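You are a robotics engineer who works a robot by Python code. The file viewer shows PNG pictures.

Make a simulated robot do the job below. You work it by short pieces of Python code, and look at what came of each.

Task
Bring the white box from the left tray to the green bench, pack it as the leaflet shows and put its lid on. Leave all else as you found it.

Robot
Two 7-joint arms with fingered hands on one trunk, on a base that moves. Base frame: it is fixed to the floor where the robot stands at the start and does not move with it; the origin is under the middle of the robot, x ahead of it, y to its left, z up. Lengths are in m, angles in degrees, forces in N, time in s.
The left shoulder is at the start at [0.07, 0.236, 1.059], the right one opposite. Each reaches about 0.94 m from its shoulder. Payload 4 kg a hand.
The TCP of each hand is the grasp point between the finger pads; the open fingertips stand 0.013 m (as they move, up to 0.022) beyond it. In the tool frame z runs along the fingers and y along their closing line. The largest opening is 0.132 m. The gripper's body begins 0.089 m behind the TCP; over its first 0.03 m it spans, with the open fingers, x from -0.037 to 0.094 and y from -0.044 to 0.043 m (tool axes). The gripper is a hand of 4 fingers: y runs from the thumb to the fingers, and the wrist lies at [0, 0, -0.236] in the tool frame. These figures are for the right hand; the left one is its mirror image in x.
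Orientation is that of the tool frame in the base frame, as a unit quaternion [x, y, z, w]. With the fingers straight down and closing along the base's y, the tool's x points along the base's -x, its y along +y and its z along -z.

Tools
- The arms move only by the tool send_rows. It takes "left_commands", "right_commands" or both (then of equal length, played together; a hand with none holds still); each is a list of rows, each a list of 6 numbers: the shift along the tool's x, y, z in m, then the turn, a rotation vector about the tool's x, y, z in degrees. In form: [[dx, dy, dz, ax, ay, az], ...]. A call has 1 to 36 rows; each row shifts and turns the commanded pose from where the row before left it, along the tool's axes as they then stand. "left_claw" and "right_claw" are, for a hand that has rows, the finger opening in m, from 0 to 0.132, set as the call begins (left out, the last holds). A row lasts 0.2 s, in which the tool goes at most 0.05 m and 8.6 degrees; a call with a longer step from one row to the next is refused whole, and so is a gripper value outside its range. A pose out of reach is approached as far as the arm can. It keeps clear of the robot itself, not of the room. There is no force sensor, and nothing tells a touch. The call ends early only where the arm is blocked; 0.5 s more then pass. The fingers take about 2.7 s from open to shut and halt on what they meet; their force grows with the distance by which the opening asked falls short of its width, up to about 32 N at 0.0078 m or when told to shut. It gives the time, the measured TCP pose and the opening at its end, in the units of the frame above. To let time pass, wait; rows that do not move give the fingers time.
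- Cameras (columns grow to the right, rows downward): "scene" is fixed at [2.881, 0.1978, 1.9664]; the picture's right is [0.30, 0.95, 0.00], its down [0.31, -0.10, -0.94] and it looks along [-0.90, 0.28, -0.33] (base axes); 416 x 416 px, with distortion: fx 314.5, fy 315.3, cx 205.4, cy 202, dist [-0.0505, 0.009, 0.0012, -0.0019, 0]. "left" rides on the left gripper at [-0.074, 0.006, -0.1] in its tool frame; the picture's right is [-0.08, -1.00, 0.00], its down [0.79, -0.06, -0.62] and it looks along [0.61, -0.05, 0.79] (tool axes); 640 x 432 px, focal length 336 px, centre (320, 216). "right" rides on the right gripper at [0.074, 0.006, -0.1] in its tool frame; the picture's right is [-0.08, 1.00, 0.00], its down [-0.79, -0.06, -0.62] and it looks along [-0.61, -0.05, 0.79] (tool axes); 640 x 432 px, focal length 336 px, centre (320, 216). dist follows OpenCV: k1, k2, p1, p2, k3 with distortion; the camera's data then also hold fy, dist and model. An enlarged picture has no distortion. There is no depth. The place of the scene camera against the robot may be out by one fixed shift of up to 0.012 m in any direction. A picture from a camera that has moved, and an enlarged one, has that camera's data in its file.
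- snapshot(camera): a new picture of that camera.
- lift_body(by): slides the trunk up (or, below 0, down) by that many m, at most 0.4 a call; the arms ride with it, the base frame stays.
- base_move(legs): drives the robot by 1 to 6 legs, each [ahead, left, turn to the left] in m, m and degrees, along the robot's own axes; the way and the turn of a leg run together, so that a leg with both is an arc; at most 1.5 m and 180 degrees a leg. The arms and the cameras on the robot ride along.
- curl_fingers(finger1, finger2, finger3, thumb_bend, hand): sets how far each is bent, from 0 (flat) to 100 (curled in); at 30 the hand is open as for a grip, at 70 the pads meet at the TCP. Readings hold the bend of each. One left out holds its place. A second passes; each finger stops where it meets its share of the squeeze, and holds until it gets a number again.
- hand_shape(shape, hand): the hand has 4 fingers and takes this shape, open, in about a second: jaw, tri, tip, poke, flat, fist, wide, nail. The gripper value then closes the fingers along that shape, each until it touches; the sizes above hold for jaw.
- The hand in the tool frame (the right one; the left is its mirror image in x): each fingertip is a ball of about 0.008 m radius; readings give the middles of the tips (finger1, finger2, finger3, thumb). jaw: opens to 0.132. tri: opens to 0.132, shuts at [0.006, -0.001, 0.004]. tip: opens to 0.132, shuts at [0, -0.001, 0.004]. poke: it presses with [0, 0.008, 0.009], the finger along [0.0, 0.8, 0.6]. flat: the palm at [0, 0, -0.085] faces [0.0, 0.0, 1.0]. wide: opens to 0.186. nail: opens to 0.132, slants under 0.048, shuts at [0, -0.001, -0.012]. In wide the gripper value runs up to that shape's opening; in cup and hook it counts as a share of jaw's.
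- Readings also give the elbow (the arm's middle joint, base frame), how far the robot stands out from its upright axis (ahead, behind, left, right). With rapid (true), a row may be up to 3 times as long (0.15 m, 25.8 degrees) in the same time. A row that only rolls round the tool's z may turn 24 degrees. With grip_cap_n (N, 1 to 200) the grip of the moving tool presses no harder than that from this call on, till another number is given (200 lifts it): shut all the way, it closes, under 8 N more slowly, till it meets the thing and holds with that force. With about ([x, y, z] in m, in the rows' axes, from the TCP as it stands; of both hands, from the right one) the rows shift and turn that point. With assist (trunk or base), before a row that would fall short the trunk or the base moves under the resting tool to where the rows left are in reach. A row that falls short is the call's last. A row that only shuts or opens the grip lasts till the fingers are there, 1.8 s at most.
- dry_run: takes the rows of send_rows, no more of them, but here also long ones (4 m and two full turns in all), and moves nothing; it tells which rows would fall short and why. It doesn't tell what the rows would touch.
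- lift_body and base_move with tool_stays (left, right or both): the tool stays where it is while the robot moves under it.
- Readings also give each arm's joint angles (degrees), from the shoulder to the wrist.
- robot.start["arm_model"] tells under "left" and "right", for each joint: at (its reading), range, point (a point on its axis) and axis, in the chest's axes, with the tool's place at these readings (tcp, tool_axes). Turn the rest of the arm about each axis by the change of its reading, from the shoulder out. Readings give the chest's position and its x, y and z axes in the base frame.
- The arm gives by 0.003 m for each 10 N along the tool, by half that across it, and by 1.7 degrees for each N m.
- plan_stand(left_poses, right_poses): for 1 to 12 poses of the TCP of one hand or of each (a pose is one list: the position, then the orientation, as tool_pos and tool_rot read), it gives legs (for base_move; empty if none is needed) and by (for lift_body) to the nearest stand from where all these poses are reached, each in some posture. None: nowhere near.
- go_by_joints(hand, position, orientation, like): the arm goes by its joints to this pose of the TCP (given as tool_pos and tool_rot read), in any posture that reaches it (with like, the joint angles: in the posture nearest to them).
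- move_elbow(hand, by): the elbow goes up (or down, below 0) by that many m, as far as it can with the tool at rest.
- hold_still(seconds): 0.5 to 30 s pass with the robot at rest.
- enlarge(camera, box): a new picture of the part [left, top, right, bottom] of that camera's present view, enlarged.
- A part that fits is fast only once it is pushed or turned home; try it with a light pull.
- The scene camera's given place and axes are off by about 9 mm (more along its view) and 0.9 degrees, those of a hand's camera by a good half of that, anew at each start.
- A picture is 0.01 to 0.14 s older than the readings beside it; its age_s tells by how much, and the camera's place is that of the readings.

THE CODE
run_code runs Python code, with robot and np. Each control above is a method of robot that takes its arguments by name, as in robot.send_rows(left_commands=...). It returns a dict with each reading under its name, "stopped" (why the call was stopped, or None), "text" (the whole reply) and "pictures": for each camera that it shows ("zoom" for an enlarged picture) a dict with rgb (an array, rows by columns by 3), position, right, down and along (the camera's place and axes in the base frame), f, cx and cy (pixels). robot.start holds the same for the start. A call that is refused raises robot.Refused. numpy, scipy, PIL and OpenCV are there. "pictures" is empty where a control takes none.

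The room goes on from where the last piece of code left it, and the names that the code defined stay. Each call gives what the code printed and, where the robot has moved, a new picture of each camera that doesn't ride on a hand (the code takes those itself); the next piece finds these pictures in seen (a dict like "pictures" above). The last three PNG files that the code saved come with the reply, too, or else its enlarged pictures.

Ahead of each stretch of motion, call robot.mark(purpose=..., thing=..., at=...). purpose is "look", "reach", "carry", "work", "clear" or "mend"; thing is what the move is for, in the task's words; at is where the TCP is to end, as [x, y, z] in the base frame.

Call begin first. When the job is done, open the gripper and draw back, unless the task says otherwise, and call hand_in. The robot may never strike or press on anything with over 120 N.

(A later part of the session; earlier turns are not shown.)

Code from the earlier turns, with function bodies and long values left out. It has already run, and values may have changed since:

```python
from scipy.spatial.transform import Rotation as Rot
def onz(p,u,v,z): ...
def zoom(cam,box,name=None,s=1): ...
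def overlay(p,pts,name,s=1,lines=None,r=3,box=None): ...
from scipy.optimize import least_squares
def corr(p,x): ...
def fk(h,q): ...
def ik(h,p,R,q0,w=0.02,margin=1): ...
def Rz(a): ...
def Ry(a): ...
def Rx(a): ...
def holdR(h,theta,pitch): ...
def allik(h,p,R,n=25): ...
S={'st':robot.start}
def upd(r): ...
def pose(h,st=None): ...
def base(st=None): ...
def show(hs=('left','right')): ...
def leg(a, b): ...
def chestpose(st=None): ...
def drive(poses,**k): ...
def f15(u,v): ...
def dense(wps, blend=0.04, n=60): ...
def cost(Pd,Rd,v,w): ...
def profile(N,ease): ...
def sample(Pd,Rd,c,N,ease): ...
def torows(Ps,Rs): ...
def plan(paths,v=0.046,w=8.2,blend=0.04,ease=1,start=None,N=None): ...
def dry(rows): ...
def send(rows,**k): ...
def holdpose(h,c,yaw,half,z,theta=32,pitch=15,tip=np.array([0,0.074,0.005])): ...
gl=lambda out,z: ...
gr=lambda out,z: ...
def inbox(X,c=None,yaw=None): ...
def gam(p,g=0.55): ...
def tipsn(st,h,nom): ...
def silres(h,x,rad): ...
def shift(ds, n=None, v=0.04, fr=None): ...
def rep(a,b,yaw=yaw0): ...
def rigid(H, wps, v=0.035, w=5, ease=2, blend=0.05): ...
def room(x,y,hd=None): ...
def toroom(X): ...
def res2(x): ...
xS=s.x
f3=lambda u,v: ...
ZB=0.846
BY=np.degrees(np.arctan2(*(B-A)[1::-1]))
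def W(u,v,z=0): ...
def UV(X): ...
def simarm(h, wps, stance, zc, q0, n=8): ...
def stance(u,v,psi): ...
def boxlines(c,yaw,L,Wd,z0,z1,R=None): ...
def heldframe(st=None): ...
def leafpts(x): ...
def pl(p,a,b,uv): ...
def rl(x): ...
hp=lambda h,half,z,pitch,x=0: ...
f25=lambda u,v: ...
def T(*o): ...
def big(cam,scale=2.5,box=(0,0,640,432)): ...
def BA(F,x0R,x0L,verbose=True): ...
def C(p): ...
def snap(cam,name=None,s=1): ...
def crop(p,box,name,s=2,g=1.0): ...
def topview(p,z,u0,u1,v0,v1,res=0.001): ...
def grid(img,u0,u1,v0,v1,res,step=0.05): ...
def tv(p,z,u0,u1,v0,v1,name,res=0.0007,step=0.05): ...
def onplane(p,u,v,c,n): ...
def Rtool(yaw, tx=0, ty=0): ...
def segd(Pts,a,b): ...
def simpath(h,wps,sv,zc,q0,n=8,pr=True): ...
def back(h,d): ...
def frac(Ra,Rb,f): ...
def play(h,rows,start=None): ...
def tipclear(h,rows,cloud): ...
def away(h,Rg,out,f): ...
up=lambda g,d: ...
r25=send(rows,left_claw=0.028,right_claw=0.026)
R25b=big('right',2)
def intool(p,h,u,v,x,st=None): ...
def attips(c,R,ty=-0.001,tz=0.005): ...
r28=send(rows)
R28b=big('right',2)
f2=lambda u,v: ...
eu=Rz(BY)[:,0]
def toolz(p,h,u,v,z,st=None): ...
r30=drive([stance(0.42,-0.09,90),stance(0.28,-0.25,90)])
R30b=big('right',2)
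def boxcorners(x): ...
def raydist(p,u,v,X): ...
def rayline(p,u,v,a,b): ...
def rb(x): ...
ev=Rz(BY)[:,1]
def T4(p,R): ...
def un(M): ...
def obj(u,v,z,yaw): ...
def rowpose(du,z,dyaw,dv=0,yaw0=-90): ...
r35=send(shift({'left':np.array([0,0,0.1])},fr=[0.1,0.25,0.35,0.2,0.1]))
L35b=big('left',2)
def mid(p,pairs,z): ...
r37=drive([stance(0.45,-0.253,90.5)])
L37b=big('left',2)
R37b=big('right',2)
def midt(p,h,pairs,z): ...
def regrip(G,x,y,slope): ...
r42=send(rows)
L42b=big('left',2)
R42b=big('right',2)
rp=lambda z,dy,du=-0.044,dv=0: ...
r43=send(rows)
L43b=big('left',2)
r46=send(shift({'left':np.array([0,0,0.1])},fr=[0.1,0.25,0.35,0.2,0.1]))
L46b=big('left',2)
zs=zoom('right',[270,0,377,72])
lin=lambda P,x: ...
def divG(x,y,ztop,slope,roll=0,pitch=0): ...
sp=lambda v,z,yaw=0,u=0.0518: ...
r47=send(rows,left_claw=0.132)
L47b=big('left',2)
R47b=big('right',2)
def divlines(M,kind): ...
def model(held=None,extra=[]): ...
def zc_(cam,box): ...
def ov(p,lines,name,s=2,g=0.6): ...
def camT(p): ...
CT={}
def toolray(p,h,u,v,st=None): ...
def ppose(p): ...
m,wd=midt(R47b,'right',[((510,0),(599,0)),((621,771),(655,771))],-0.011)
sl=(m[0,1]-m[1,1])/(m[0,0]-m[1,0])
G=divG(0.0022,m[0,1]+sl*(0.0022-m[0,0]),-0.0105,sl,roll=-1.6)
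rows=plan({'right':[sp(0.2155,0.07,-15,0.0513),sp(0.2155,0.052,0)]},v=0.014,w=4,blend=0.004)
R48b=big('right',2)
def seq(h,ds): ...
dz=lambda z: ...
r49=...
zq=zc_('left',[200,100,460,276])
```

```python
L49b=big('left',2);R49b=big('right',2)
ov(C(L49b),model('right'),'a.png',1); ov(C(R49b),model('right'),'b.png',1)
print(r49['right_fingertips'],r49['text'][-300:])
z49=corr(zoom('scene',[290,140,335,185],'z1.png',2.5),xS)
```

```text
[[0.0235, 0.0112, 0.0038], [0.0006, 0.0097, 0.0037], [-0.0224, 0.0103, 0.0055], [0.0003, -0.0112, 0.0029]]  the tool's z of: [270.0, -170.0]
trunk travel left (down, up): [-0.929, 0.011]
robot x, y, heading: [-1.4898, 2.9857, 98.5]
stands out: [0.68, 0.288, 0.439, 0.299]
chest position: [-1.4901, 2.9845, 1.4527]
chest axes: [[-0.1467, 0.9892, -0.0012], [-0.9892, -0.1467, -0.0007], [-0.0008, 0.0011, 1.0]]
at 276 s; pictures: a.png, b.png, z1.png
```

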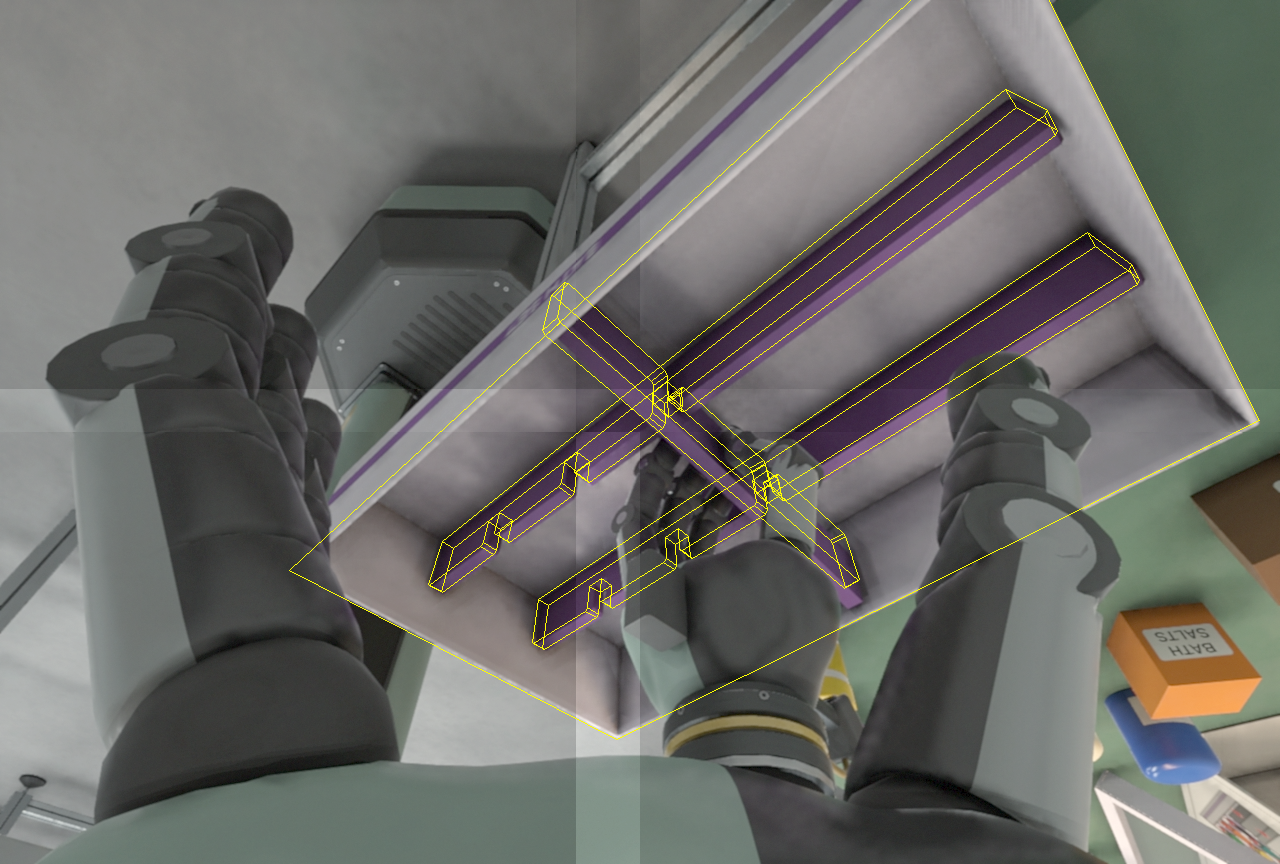

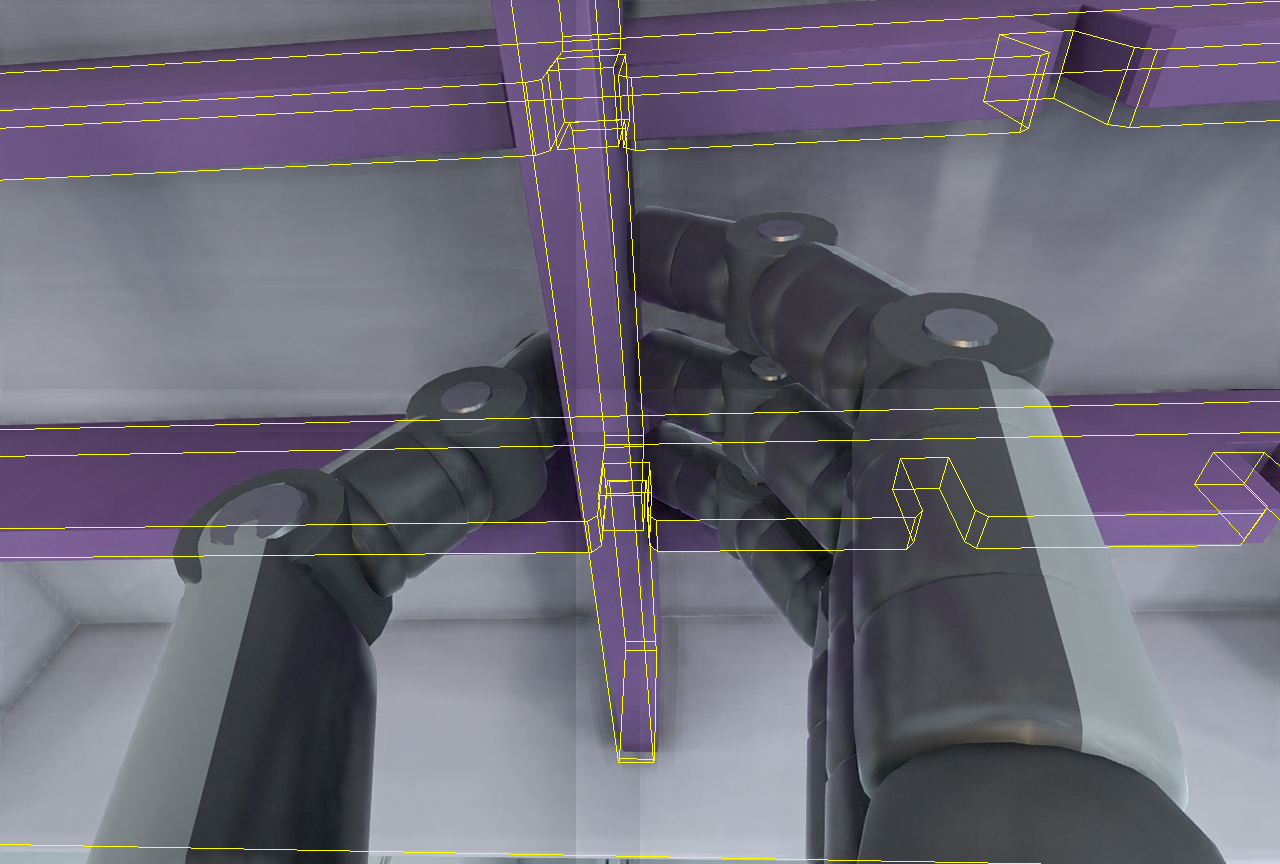

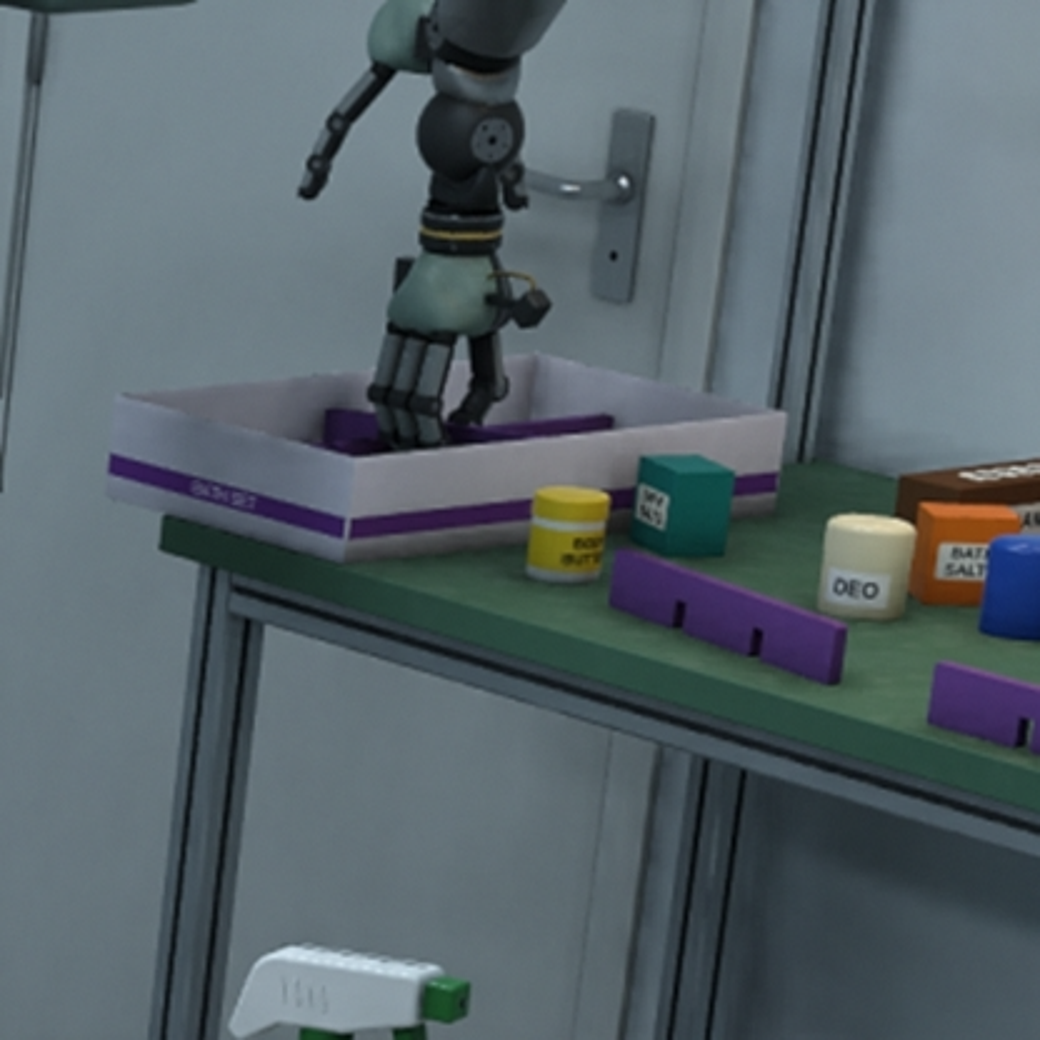

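```python
za=zc_('left',[380,240,487,312]); ov(za,[],'a.png'); zb=zc_('left',[265,135,372,225]); ov(zb,[],'b.png')
zc=zc_('right',[200,0,360,108]); ov(zc,[],'c.png')
```

```text
at 276 s; pictures: a.png, b.png, c.png
```

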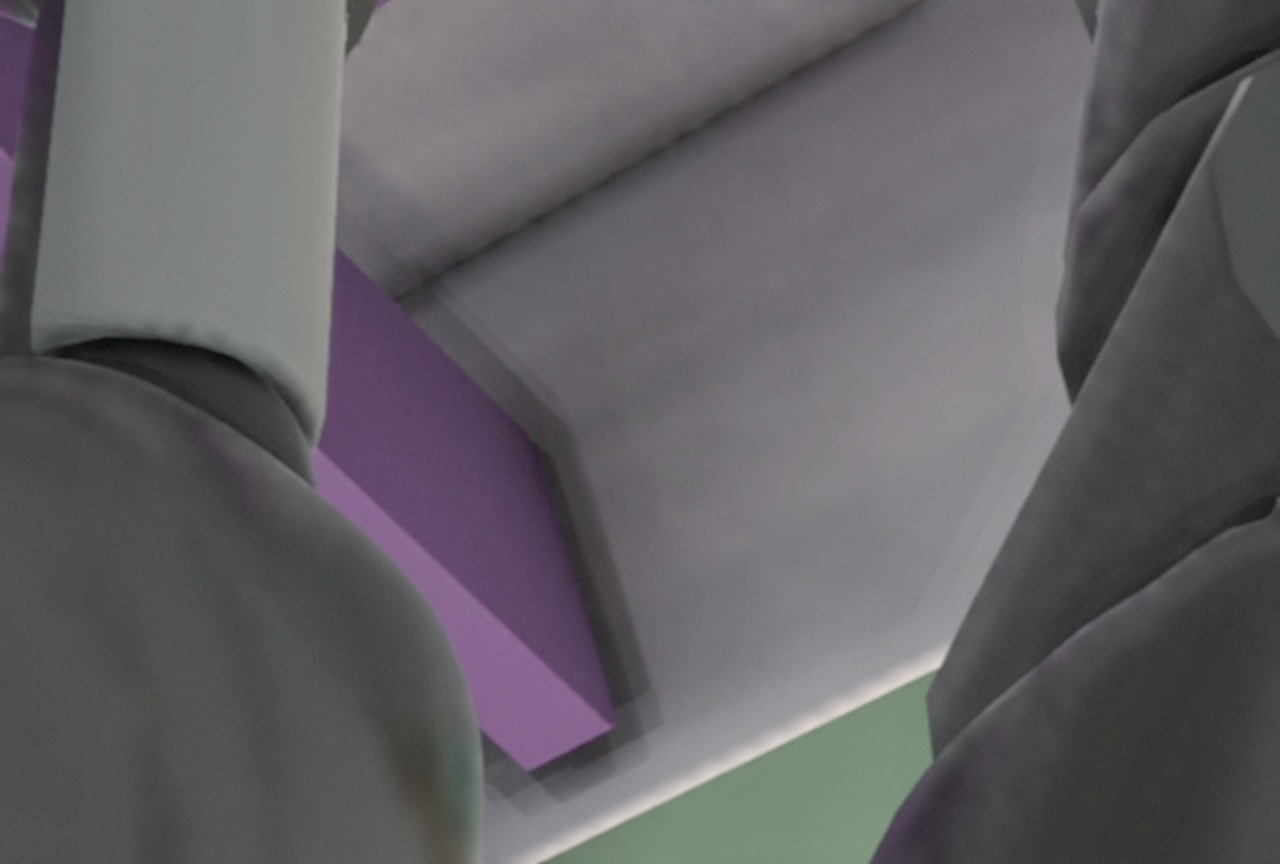

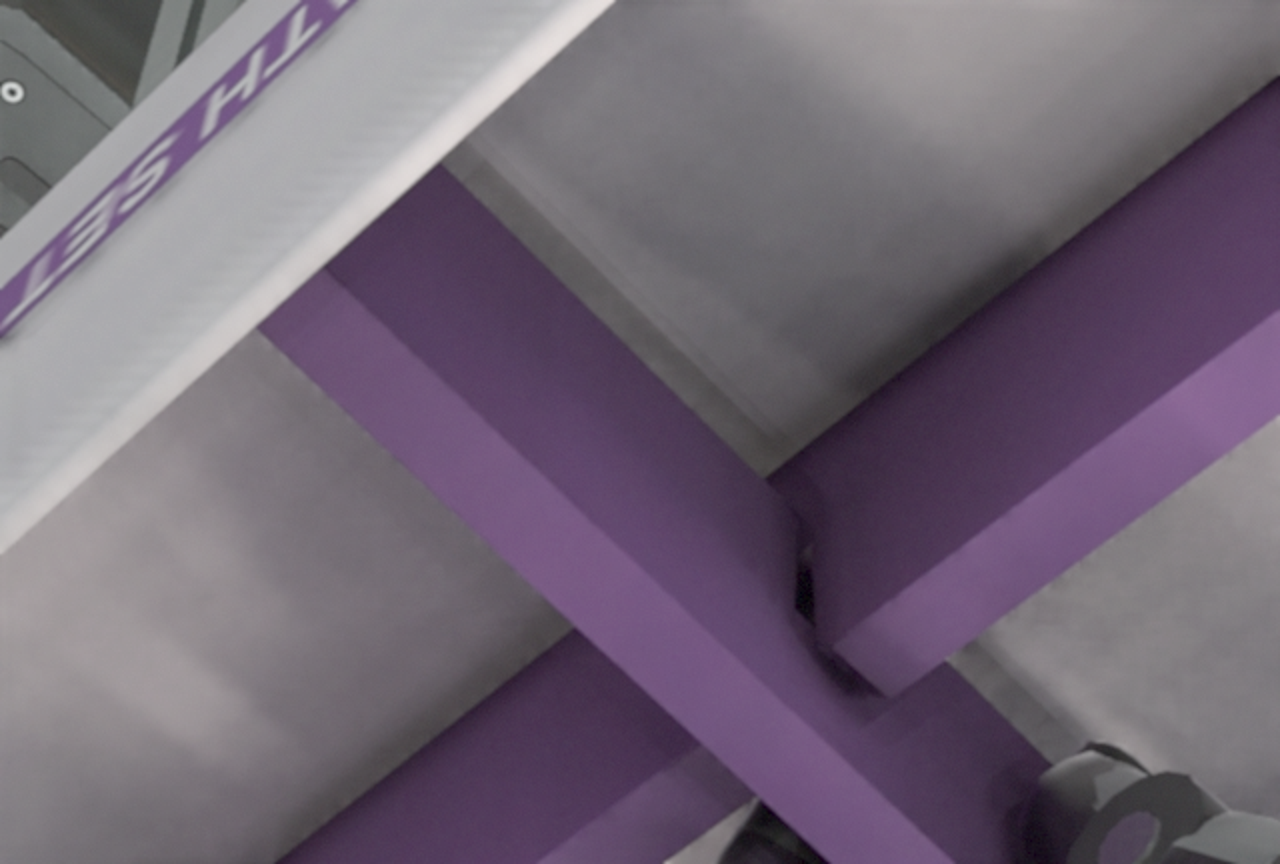

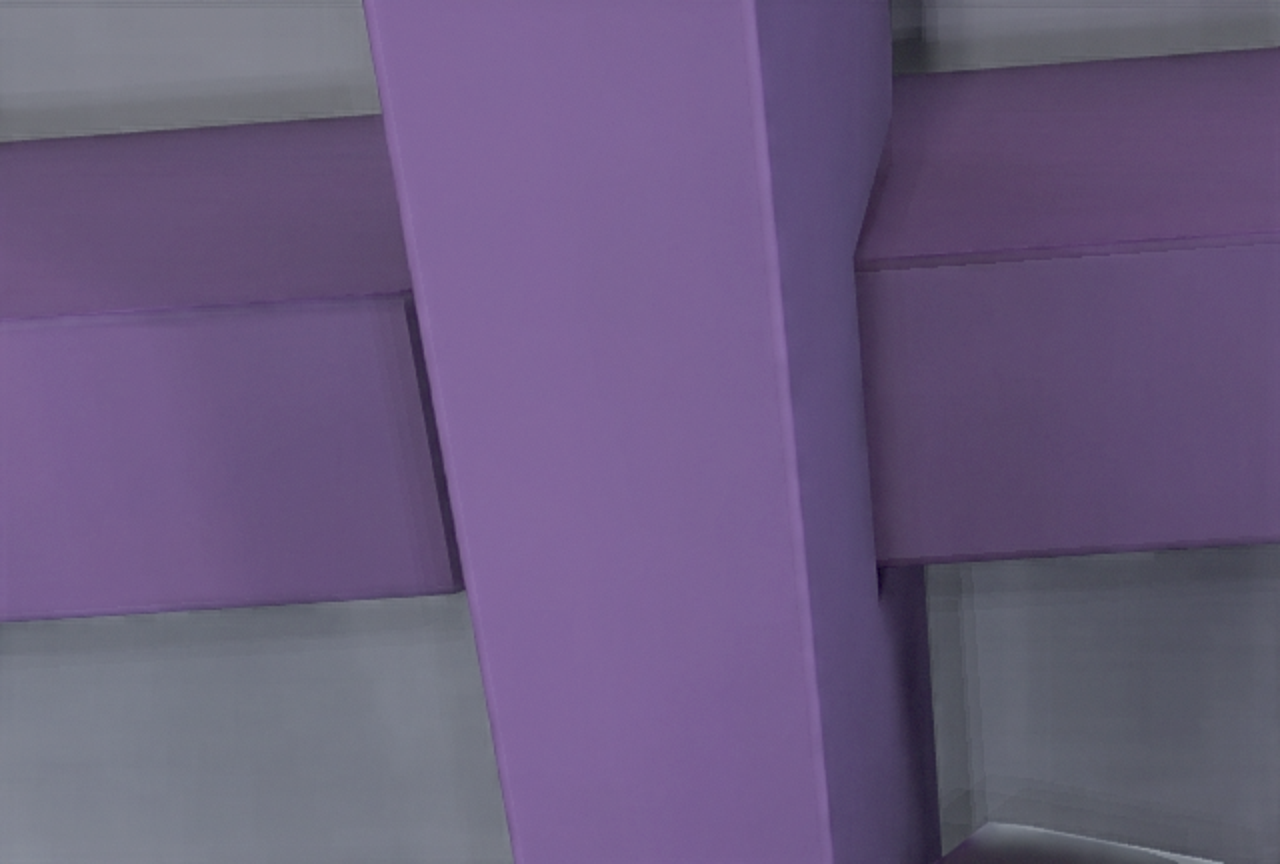

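```python
print('back chamfer top',[UV(onz(zc,*f2(u,v),ZB+0.046)) for u,v in [(403,295),(452,592)]])
print('short slot-top front edge',[UV(onz(zc,*f2(u,v),ZB+0.046)) for u,v in [(857,262),(880,598)]])
print('long top edges',[UV(onz(zc,*f2(u,v),ZB+0.046)) for u,v in [(860,270),(878,566),(0,320),(0,622),(1279,240),(1279,542)]],'foot',[UV(onz(zc,*f2(u,v),ZB+0.006)) for u,v in [(0,142),(1279,47)]])
print('short top',[UV(onz(zc,*f2(u,v),ZB+0.066)) for u,v in [(412,290),(772,275),(466,590),(803,590)]])
for vv in (0.219,0.2205):
    print(vv,[UV(onplane(p,*f2(u,v),W(0,vv,0),ev)) for p,u,v in [(za,615,727),(za,548,455),(za,315,447),(zb,327,268),(zb,950,860),(zb,441,166),(zb,765,478),(zb,945,662)]])
print('outer upright',[UV(onz(zb,*f2(u,v),ZB+0.046)) for u,v in [(835,650),(890,697),(1279,312),(1279,418)]])
Rq=C(R49b); print('slot2 inner',[UV(onz(Rq,u,v,ZB+0.046)) for u,v in [(1063,33),(1038,117),(1177,26),(1149,107)]])
Rq=C(R48b); print('before',[UV(onz(Rq,u,v,ZB+0.046)) for u,v in [(641,40),(643,92),(968,14),(955,80),(1056,12),(1040,77)]])
```

```text
back chamfer top [array([0.1028, 0.2264, 0.046 ]), array([0.0927, 0.2263, 0.046 ])]
short slot-top front edge [array([0.1031, 0.21  , 0.046 ]), array([0.0918, 0.21  , 0.046 ])]
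long top edges [array([0.1028, 0.2099, 0.046 ]), array([0.0929, 0.21  , 0.046 ]), array([0.1027, 0.2412, 0.046 ]), array([0.0924, 0.2441, 0.046 ]), array([0.1031, 0.1952, 0.046 ]), array([0.0931, 0.195 , 0.046 ])] foot [array([0.1041, 0.2539, 0.006 ]), array([0.1049, 0.1929, 0.006 ])]
short top [array([0.1061, 0.2214, 0.066 ]), array([0.1059, 0.2109, 0.066 ]), array([0.0977, 0.2212, 0.066 ]), array([0.0973, 0.2108, 0.066 ])]
0.219 [array([0.1758, 0.219 , 0.0735]), array([0.1808, 0.219 , 0.0345]), array([0.1258, 0.219 , 0.0687]), array([-0.0628,  0.219 ,  0.0477]), array([0.0298, 0.219 , 0.0581]), array([-0.0503,  0.219 ,  0.0089]), array([0.0018, 0.219 , 0.0134]), array([0.033 , 0.219 , 0.0185])]
0.2205 [array([0.1721, 0.2205, 0.0764]), array([0.177 , 0.2205, 0.0379]), array([0.1226, 0.2205, 0.0717]), array([-0.0638,  0.2205,  0.0509]), array([0.0278, 0.2205, 0.0612]), array([-0.0515,  0.2205,  0.0125]), array([0.    , 0.2205, 0.0169]), array([0.0309, 0.2205, 0.022 ])]
outer upright [array([0.0072, 0.2233, 0.046 ]), array([0.016 , 0.2234, 0.046 ]), array([0.0069, 0.2831, 0.046 ]), array([0.0168, 0.2755, 0.046 ])]
slot2 inner [array([0.1041, 0.1491, 0.046 ]), array([0.0935, 0.1492, 0.046 ]), array([0.1041, 0.1344, 0.046 ]), array([0.0942, 0.1341, 0.046 ])]
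before [array([0.1013, 0.2089, 0.046 ]), array([0.0927, 0.209 , 0.046 ]), array([0.1026, 0.1511, 0.046 ]), array([0.0921, 0.1509, 0.046 ]), array([0.1022, 0.1359, 0.046 ]), array([0.0919, 0.1356, 0.046 ])]
at 276 s; pictures: none, as the robot has not moved
```

```python
def rel(h,steps):
    # steps: list of (world shift, world rotvec deg); rows relative to the commanded pose
    R=pose(h)[1]; rows=[]
    for d,a in steps:
        a=np.array(a,float); rows.append([float(x) for x in np.r_[R.T@np.array(d,float),R.T@a]]); R=Rot.from_rotvec(np.radians(a)).as_matrix()@R
    return {h+'_commands':rows}
O3=np.zeros(3)
robot.mark(purpose='mend',thing='short divider',at=(pose('right')[0]+dz(0.012)).tolist())
r50=send(rel('right',[(dz(0.006),O3),(dz(0.006),O3),(dz(0.003),ev*3.1),(dz(0.003),ev*3.1),(dz(0.004),O3),(dz(0.003),O3)])); show(['right']); print(UV(pose('right')[0]))
za=zc_('left',[380,240,487,312]); ov(za,[],'a.png'); zb=zc_('left',[265,135,372,225]); ov(zb,[],'b.png')
R50b=big('right',2); zc=zc_('right',[200,0,600,270]); ov(zc,[],'c.png')
```

```text
right [-1.6114, 3.4867, 0.9052] [0.995, 0.079, -0.055, -0.012] w 0.0058 q [77.8, 0.4, -118.2, 70.0, -52.8, -2.2, -18.9] elb [-1.3395, 3.4141, 1.3667]
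base [-1.4899, 2.9857, 98.5] chest [-1.4918, 2.9875, 1.4516] out [0.682, 0.288, 0.441, 0.303] t 277.4
[0.0514 0.2135 0.0592]
at 277 s; pictures: scene, a.png, b.png, c.png
```

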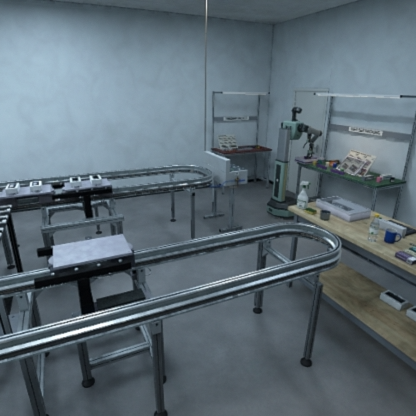

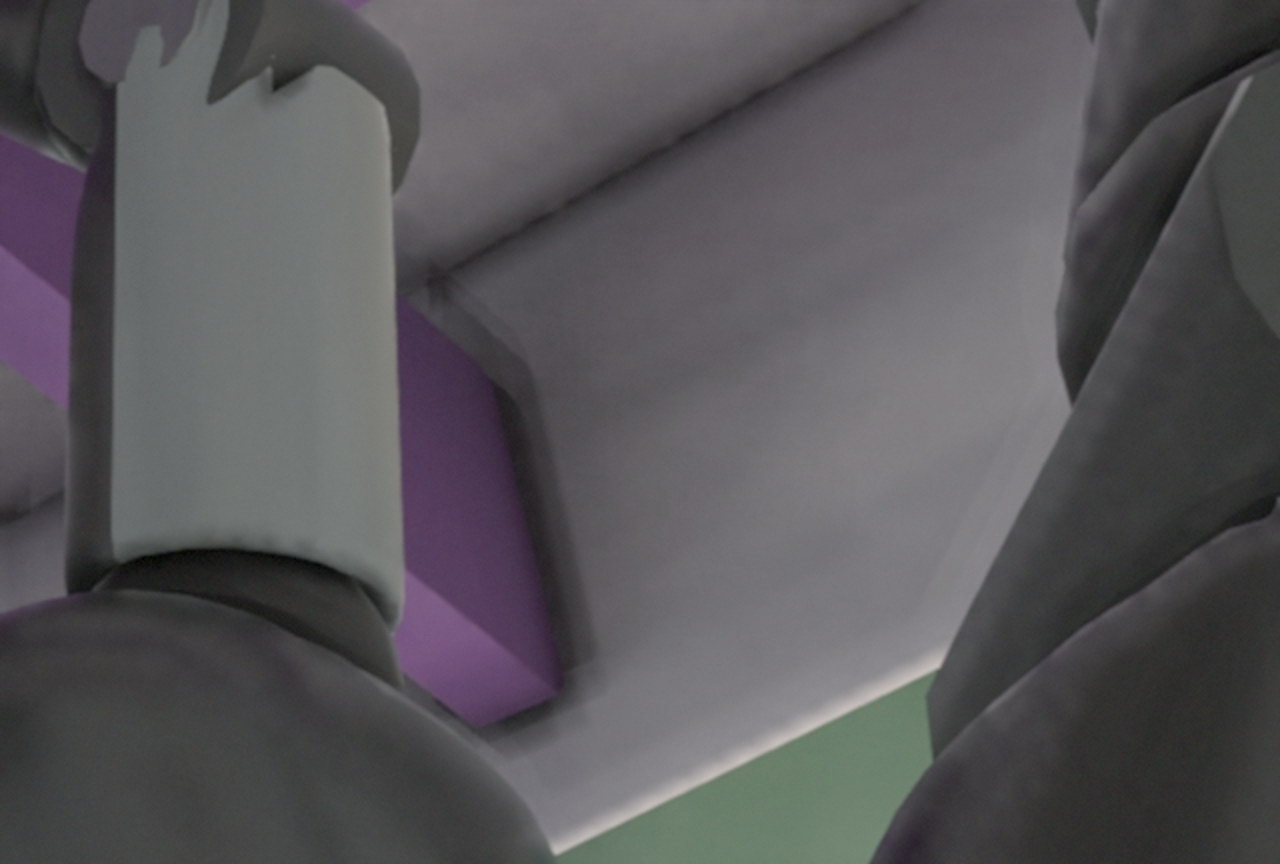

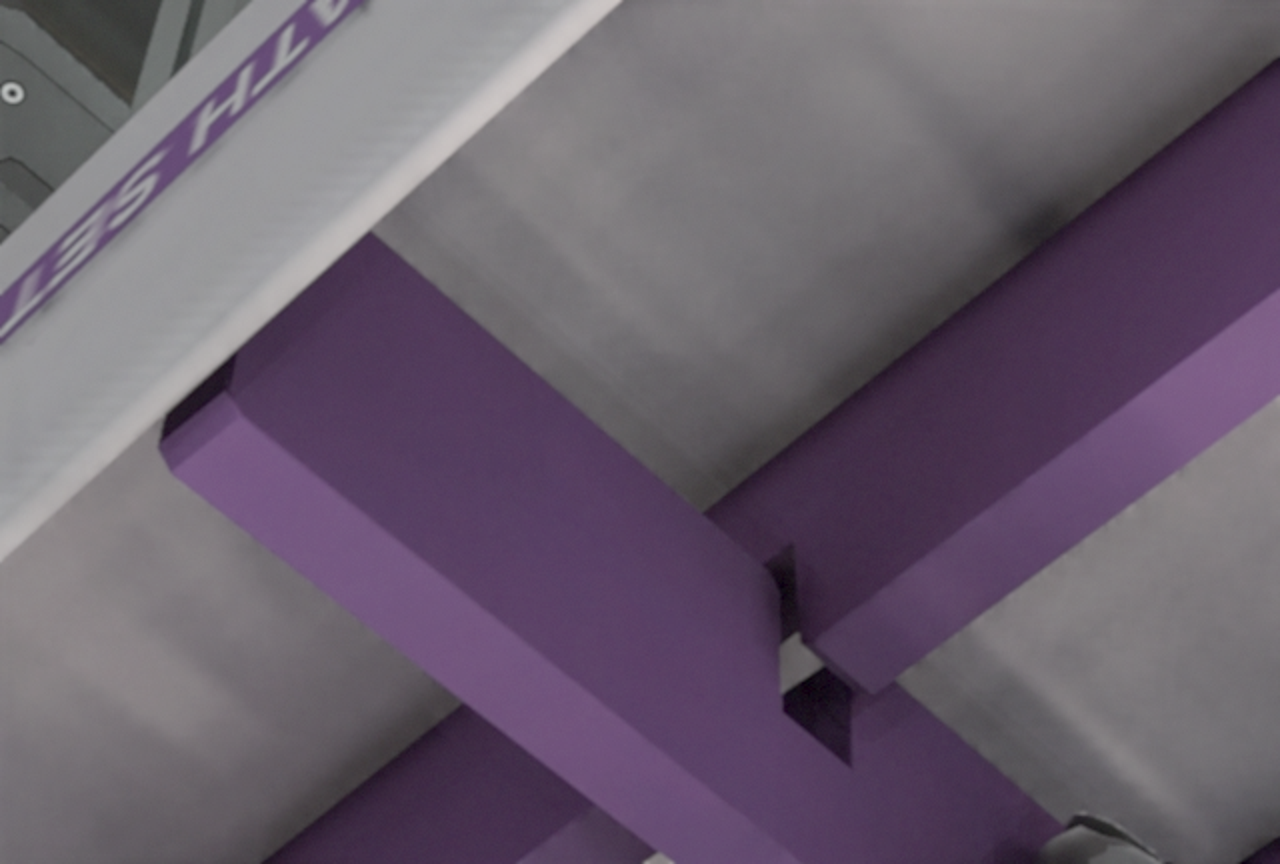

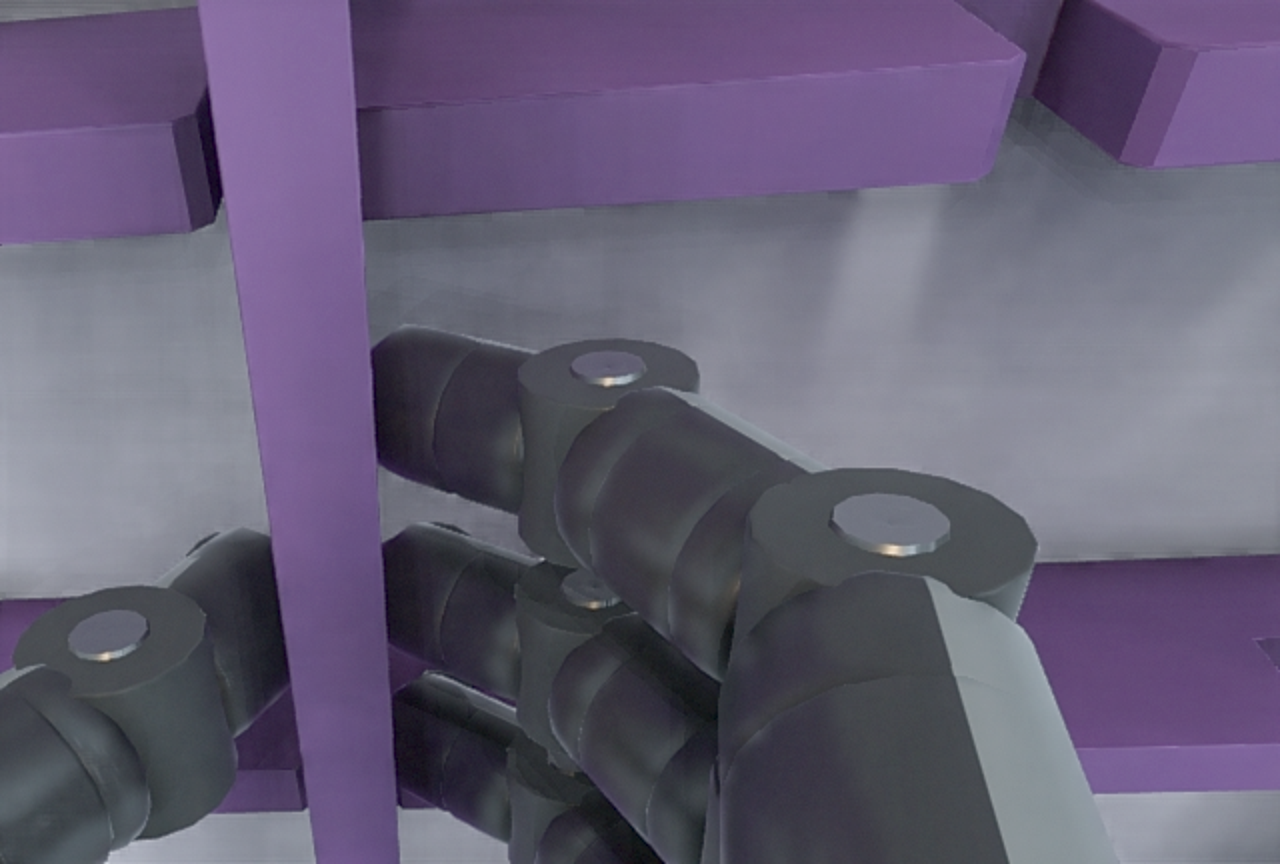

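```python
def P6(x): return T4(W(*x[:3]),Rz(BY)@Rot.from_euler('xyz',x[3:6],degrees=True).as_matrix())
def fitall(obs,x0s,verbose=True):
    # obs: (pic,(u,v),part,kind,data) ; part 's','i','o' ; kind 'p' point, 'l' line(two points); local coords; c=chamfer, sw=half slot
    def r(z):
        Ms={'s':P6(z[:6]),'i':P6([z[6],z[7],0.0035,0,0,z[8]]),'o':P6([z[9],z[10],0.0035,0,0,z[11]])}; e=z[12:18]; prm=dict(c=z[18],sw=z[19],L=z[20],hs=z[21],pit=z[22]); out=[]
        for p,uv,part,kind,fn in obs:
            q=corr(p,e) if p['cam']=='right' else p; D=np.atleast_2d(fn(**prm)); X=(Ms[part][:3,:3]@D.T).T+Ms[part][:3,3]
            uv=f2(*uv)
            out+=list(raydist(q,*uv,X[0])) if kind=='p' else [rayline(q,*uv,X[0],X[1])]
        out=[o/0.00025 for o in out]
        out+=list(e[:3]/np.radians(0.25))+list(e[3:]/0.0015)+[z[8]/0.5,z[11]/0.5,(z[18]-0.002)/0.001,(z[19]-0.0057)/0.0005,(z[20]-0.125)/0.001,(z[21]-0.044)/0.0004,(z[22]-0.0727)/0.0005]+list((z[:3]-x0s[:3])/0.01)+list((z[3:6]-x0s[3:6])/5)+[(z[6]-S['li'][0])/0.005,(z[7]-S['li'][1])/0.005,(z[9]-S['lo'][0])/0.005,(z[10]-S['lo'][1])/0.005]
        return np.array(out)
    z0=np.r_[x0s,S['li'],0,S['lo'],0,np.zeros(6),0.002,0.0057,0.125,0.044,0.0727]
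    s=least_squares(r,z0,x_scale='jac',loss='soft_l1',f_scale=2); z=s.x
    if verbose:
        print('short',z[:3],z[3:6],'inner',z[6:9],'outer',z[9:12]); print('cam',np.degrees(z[12:15]),z[15:18],'dims',z[18:]); print(s.fun.round(1))
    return z
S['li']=np.array([0.0965,0.2153]);S['lo']=np.array([0.0078,0.2153])
t=0.005;H0,H1,Hm=0.0025,0.0425,0.0225
Pt=lambda f:('p',f); Ln=lambda f:('l',f)
K=lambda f:(lambda c,sw,L,hs,pit:np.array(f(c,sw,L,hs,pit)))
obs=[(zb,(175,473),'s','p',K(lambda c,sw,L,hs,pit:[-L+c,-t,H1])),(zb,(243,418),'s','p',K(lambda c,sw,L,hs,pit:[-L+c,t,H1])),(zb,(229,391),'s','p',K(lambda c,sw,L,hs,pit:[-L,t,H1-c])),(zb,(160,447),'s','p',K(lambda c,sw,L,hs,pit:[-L,-t,H1-c])),
(zb,(785,712),'s','p',K(lambda c,sw,L,hs,pit:[-hs-sw,t,Hm])),(zb,(851,766),'s','p',K(lambda c,sw,L,hs,pit:[-hs+sw,t,Hm])),
(zb,(372,233),'s','l',K(lambda c,sw,L,hs,pit:[[-L,t,H0],[L,t,H0]])),(zb,(1060,823),'s','l',K(lambda c,sw,L,hs,pit:[[-L,t,H0],[L,t,H0]])),(zb,(660,863),'s','l',K(lambda c,sw,L,hs,pit:[[-L,-t,H1],[L,-t,H1]])),
(za,(560,690),'s','p',K(lambda c,sw,L,hs,pit:[L-c,t,H1])),(za,(487,727),'s','p',K(lambda c,sw,L,hs,pit:[L-c,-t,H1])),(za,(400,295),'s','l',K(lambda c,sw,L,hs,pit:[[-L,t,H0],[L,t,H0]])),
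(zc,(200,0),'s','l',K(lambda c,sw,L,hs,pit:[[-L,t,H1],[L,t,H1]])),(zc,(316,863),'s','l',K(lambda c,sw,L,hs,pit:[[-L,t,H1],[L,t,H1]])),(zc,(350,0),'s','l',K(lambda c,sw,L,hs,pit:[[-L,-t,H1],[L,-t,H1]])),(zc,(400,863),'s','l',K(lambda c,sw,L,hs,pit:[[-L,-t,H1],[L,-t,H1]])),
(zb,(817,637),'o','p',K(lambda c,sw,L,hs,pit:[-t,sw+c,H1])),(zb,(882,690),'o','p',K(lambda c,sw,L,hs,pit:[t,sw+c,H1])),(zb,(793,543),'o','p',K(lambda c,sw,L,hs,pit:[-t,sw,Hm])),(zb,(1279,397),'o','l',K(lambda c,sw,L,hs,pit:[[t,0,H1],[t,0.2,H1]])),(zb,(1279,58),'o','l',K(lambda c,sw,L,hs,pit:[[-t,0,H0],[-t,0.2,H0]])),(zb,(265,863),'o','l',K(lambda c,sw,L,hs,pit:[[-t,0,H0],[-t,0.2,H0]])),
(zc,(297,771),'o','p',K(lambda c,sw,L,hs,pit:[t,sw+c,H1])),(zc,(301,810),'o','p',K(lambda c,sw,L,hs,pit:[-t,sw+c,H1])),(zc,(1279,744),'o','l',K(lambda c,sw,L,hs,pit:[[t,0,H1],[t,0.2,H1]])),(zc,(1279,790),'o','l',K(lambda c,sw,L,hs,pit:[[-t,0,H1],[-t,0.2,H1]])),(zc,(1279,556),'o','l',K(lambda c,sw,L,hs,pit:[[t,0,H0],[t,0.2,H0]])),
(zc,(172,122),'i','p',K(lambda c,sw,L,hs,pit:[t,sw+c,H1])),(zc,(189,233),'i','p',K(lambda c,sw,L,hs,pit:[-t,sw+c,H1])),(zc,(1196,52),'i','p',K(lambda c,sw,L,hs,pit:[t,-pit-sw-c,H1])),(zc,(1153,166),'i','p',K(lambda c,sw,L,hs,pit:[-t,-pit-sw-c,H1])),(zc,(1008,60),'i','p',K(lambda c,sw,L,hs,pit:[t,-pit+sw+c,H1])),(zc,(1163,43),'i','p',K(lambda c,sw,L,hs,pit:[t,-pit-sw,H1-c])),(zc,(1120,163),'i','p',K(lambda c,sw,L,hs,pit:[-t,-pit-sw,H1-c])),(zc,(0,22),'i','l',K(lambda c,sw,L,hs,pit:[[t,0,H0],[t,0.2,H0]]))]
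zfit=fitall(obs,np.array([0.053,0.215,0.028,0,0,0]))
def crossing(z):
    M=P6(z[:6]); 
    for nm,s_,k in(('inner',1,6),('outer',-1,9)):
        a=UV((M@[s_*z[21],0,H0,1])[:3]); b=UV((M@[s_*z[21],0,Hm,1])[:3]); print(nm,'du(legs) %.2f  dv(slot top) %.2f  dv(bottom) %.2f  height over seat %.1f'%((a[0]-z[k])*1e3,(b[1]-z[k+1])*1e3,(a[1]-z[k+1])*1e3,(a[2]-0.006)*1e3))
crossing(zfit)
```

```text
short [0.0528 0.2147 0.0305] [ 5.2794  3.2447 -0.8234] inner [0.097  0.2157 0.222 ] outer [ 0.0101  0.215  -0.142 ]
cam [-0.2132  0.0423  0.5339] [ 0.0017 -0.0031  0.0031] dims [0.0021 0.0056 0.1249 0.0443 0.0727]
[-1.   0.9  0.7 -0.1  0.5 -0.6 -0.7  0.2 -0.5 -0.4  0.8  1.   0.5 -0.  -3.4  1.4  0.5 -3.3 -0.2 -0.2 -0.9 -0.2  0.5  0.8 -0.3 -0.5 -1.8 -0.1  1.5  0.  -1.3
  0.6  1.2 -1.2 -2.2  1.1  0.8  0.8  0.4 -2.7 -0.9 -1.3  0.6 -0.8  0.8 -1.  -0.3  1.6  0.9  0.2 -0.3 -0.4 -1.2  0.4 -1.4 -0.9  0.2  2.1  1.1 -2.1  2.1  0.4
 -0.3  0.1 -0.2 -0.1  0.7 -0.  -0.  -0.   0.3  1.1  0.6 -0.2  0.1  0.1  0.5 -0.1]
inner du(legs) 0.11  dv(slot top) -3.68  dv(bottom) -1.82  height over seat 24.5
outer du(legs) -1.40  dv(slot top) -1.74  dv(bottom) 0.12  height over seat 29.5
at 277 s; pictures: none, as the robot has not moved
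```

```python
def align(z,h='right',hz=0.025,du=0,dv=0):
    M=P6(z[:6]); yaw=np.degrees(np.arctan2(z[7]-z[10],z[6]-z[9]))
    Mt=obj((z[6]+z[9])/2+du,(z[7]+z[10])/2+dv,0.0035+hz,yaw); D=Mt@np.linalg.inv(M); p,R=pose(h)
    return (D@np.r_[p,1])[:3]-p,np.degrees(Rot.from_matrix(D[:3,:3]).as_rotvec())
d_,a_=align(zfit); print(Rz(-BY)@d_,Rz(-BY)@a_)
r51=send(rel('right',[(d_/2,a_/2)]*2)); print(UV(pose('right')[0]))
za=zc_('left',[380,240,487,312]); ov(za,[],'a.png'); zb=zc_('left',[265,135,372,225]); ov(zb,[],'b.png')
zc=zc_('right',[200,0,600,270]); ov(zc,[],'c.png')
```

```text
[-0.0008  0.0032 -0.0022] [-5.289  -3.2248  1.412 ]
[0.0499 0.2164 0.0564]
at 278 s; pictures: scene, a.png, b.png, c.png
```

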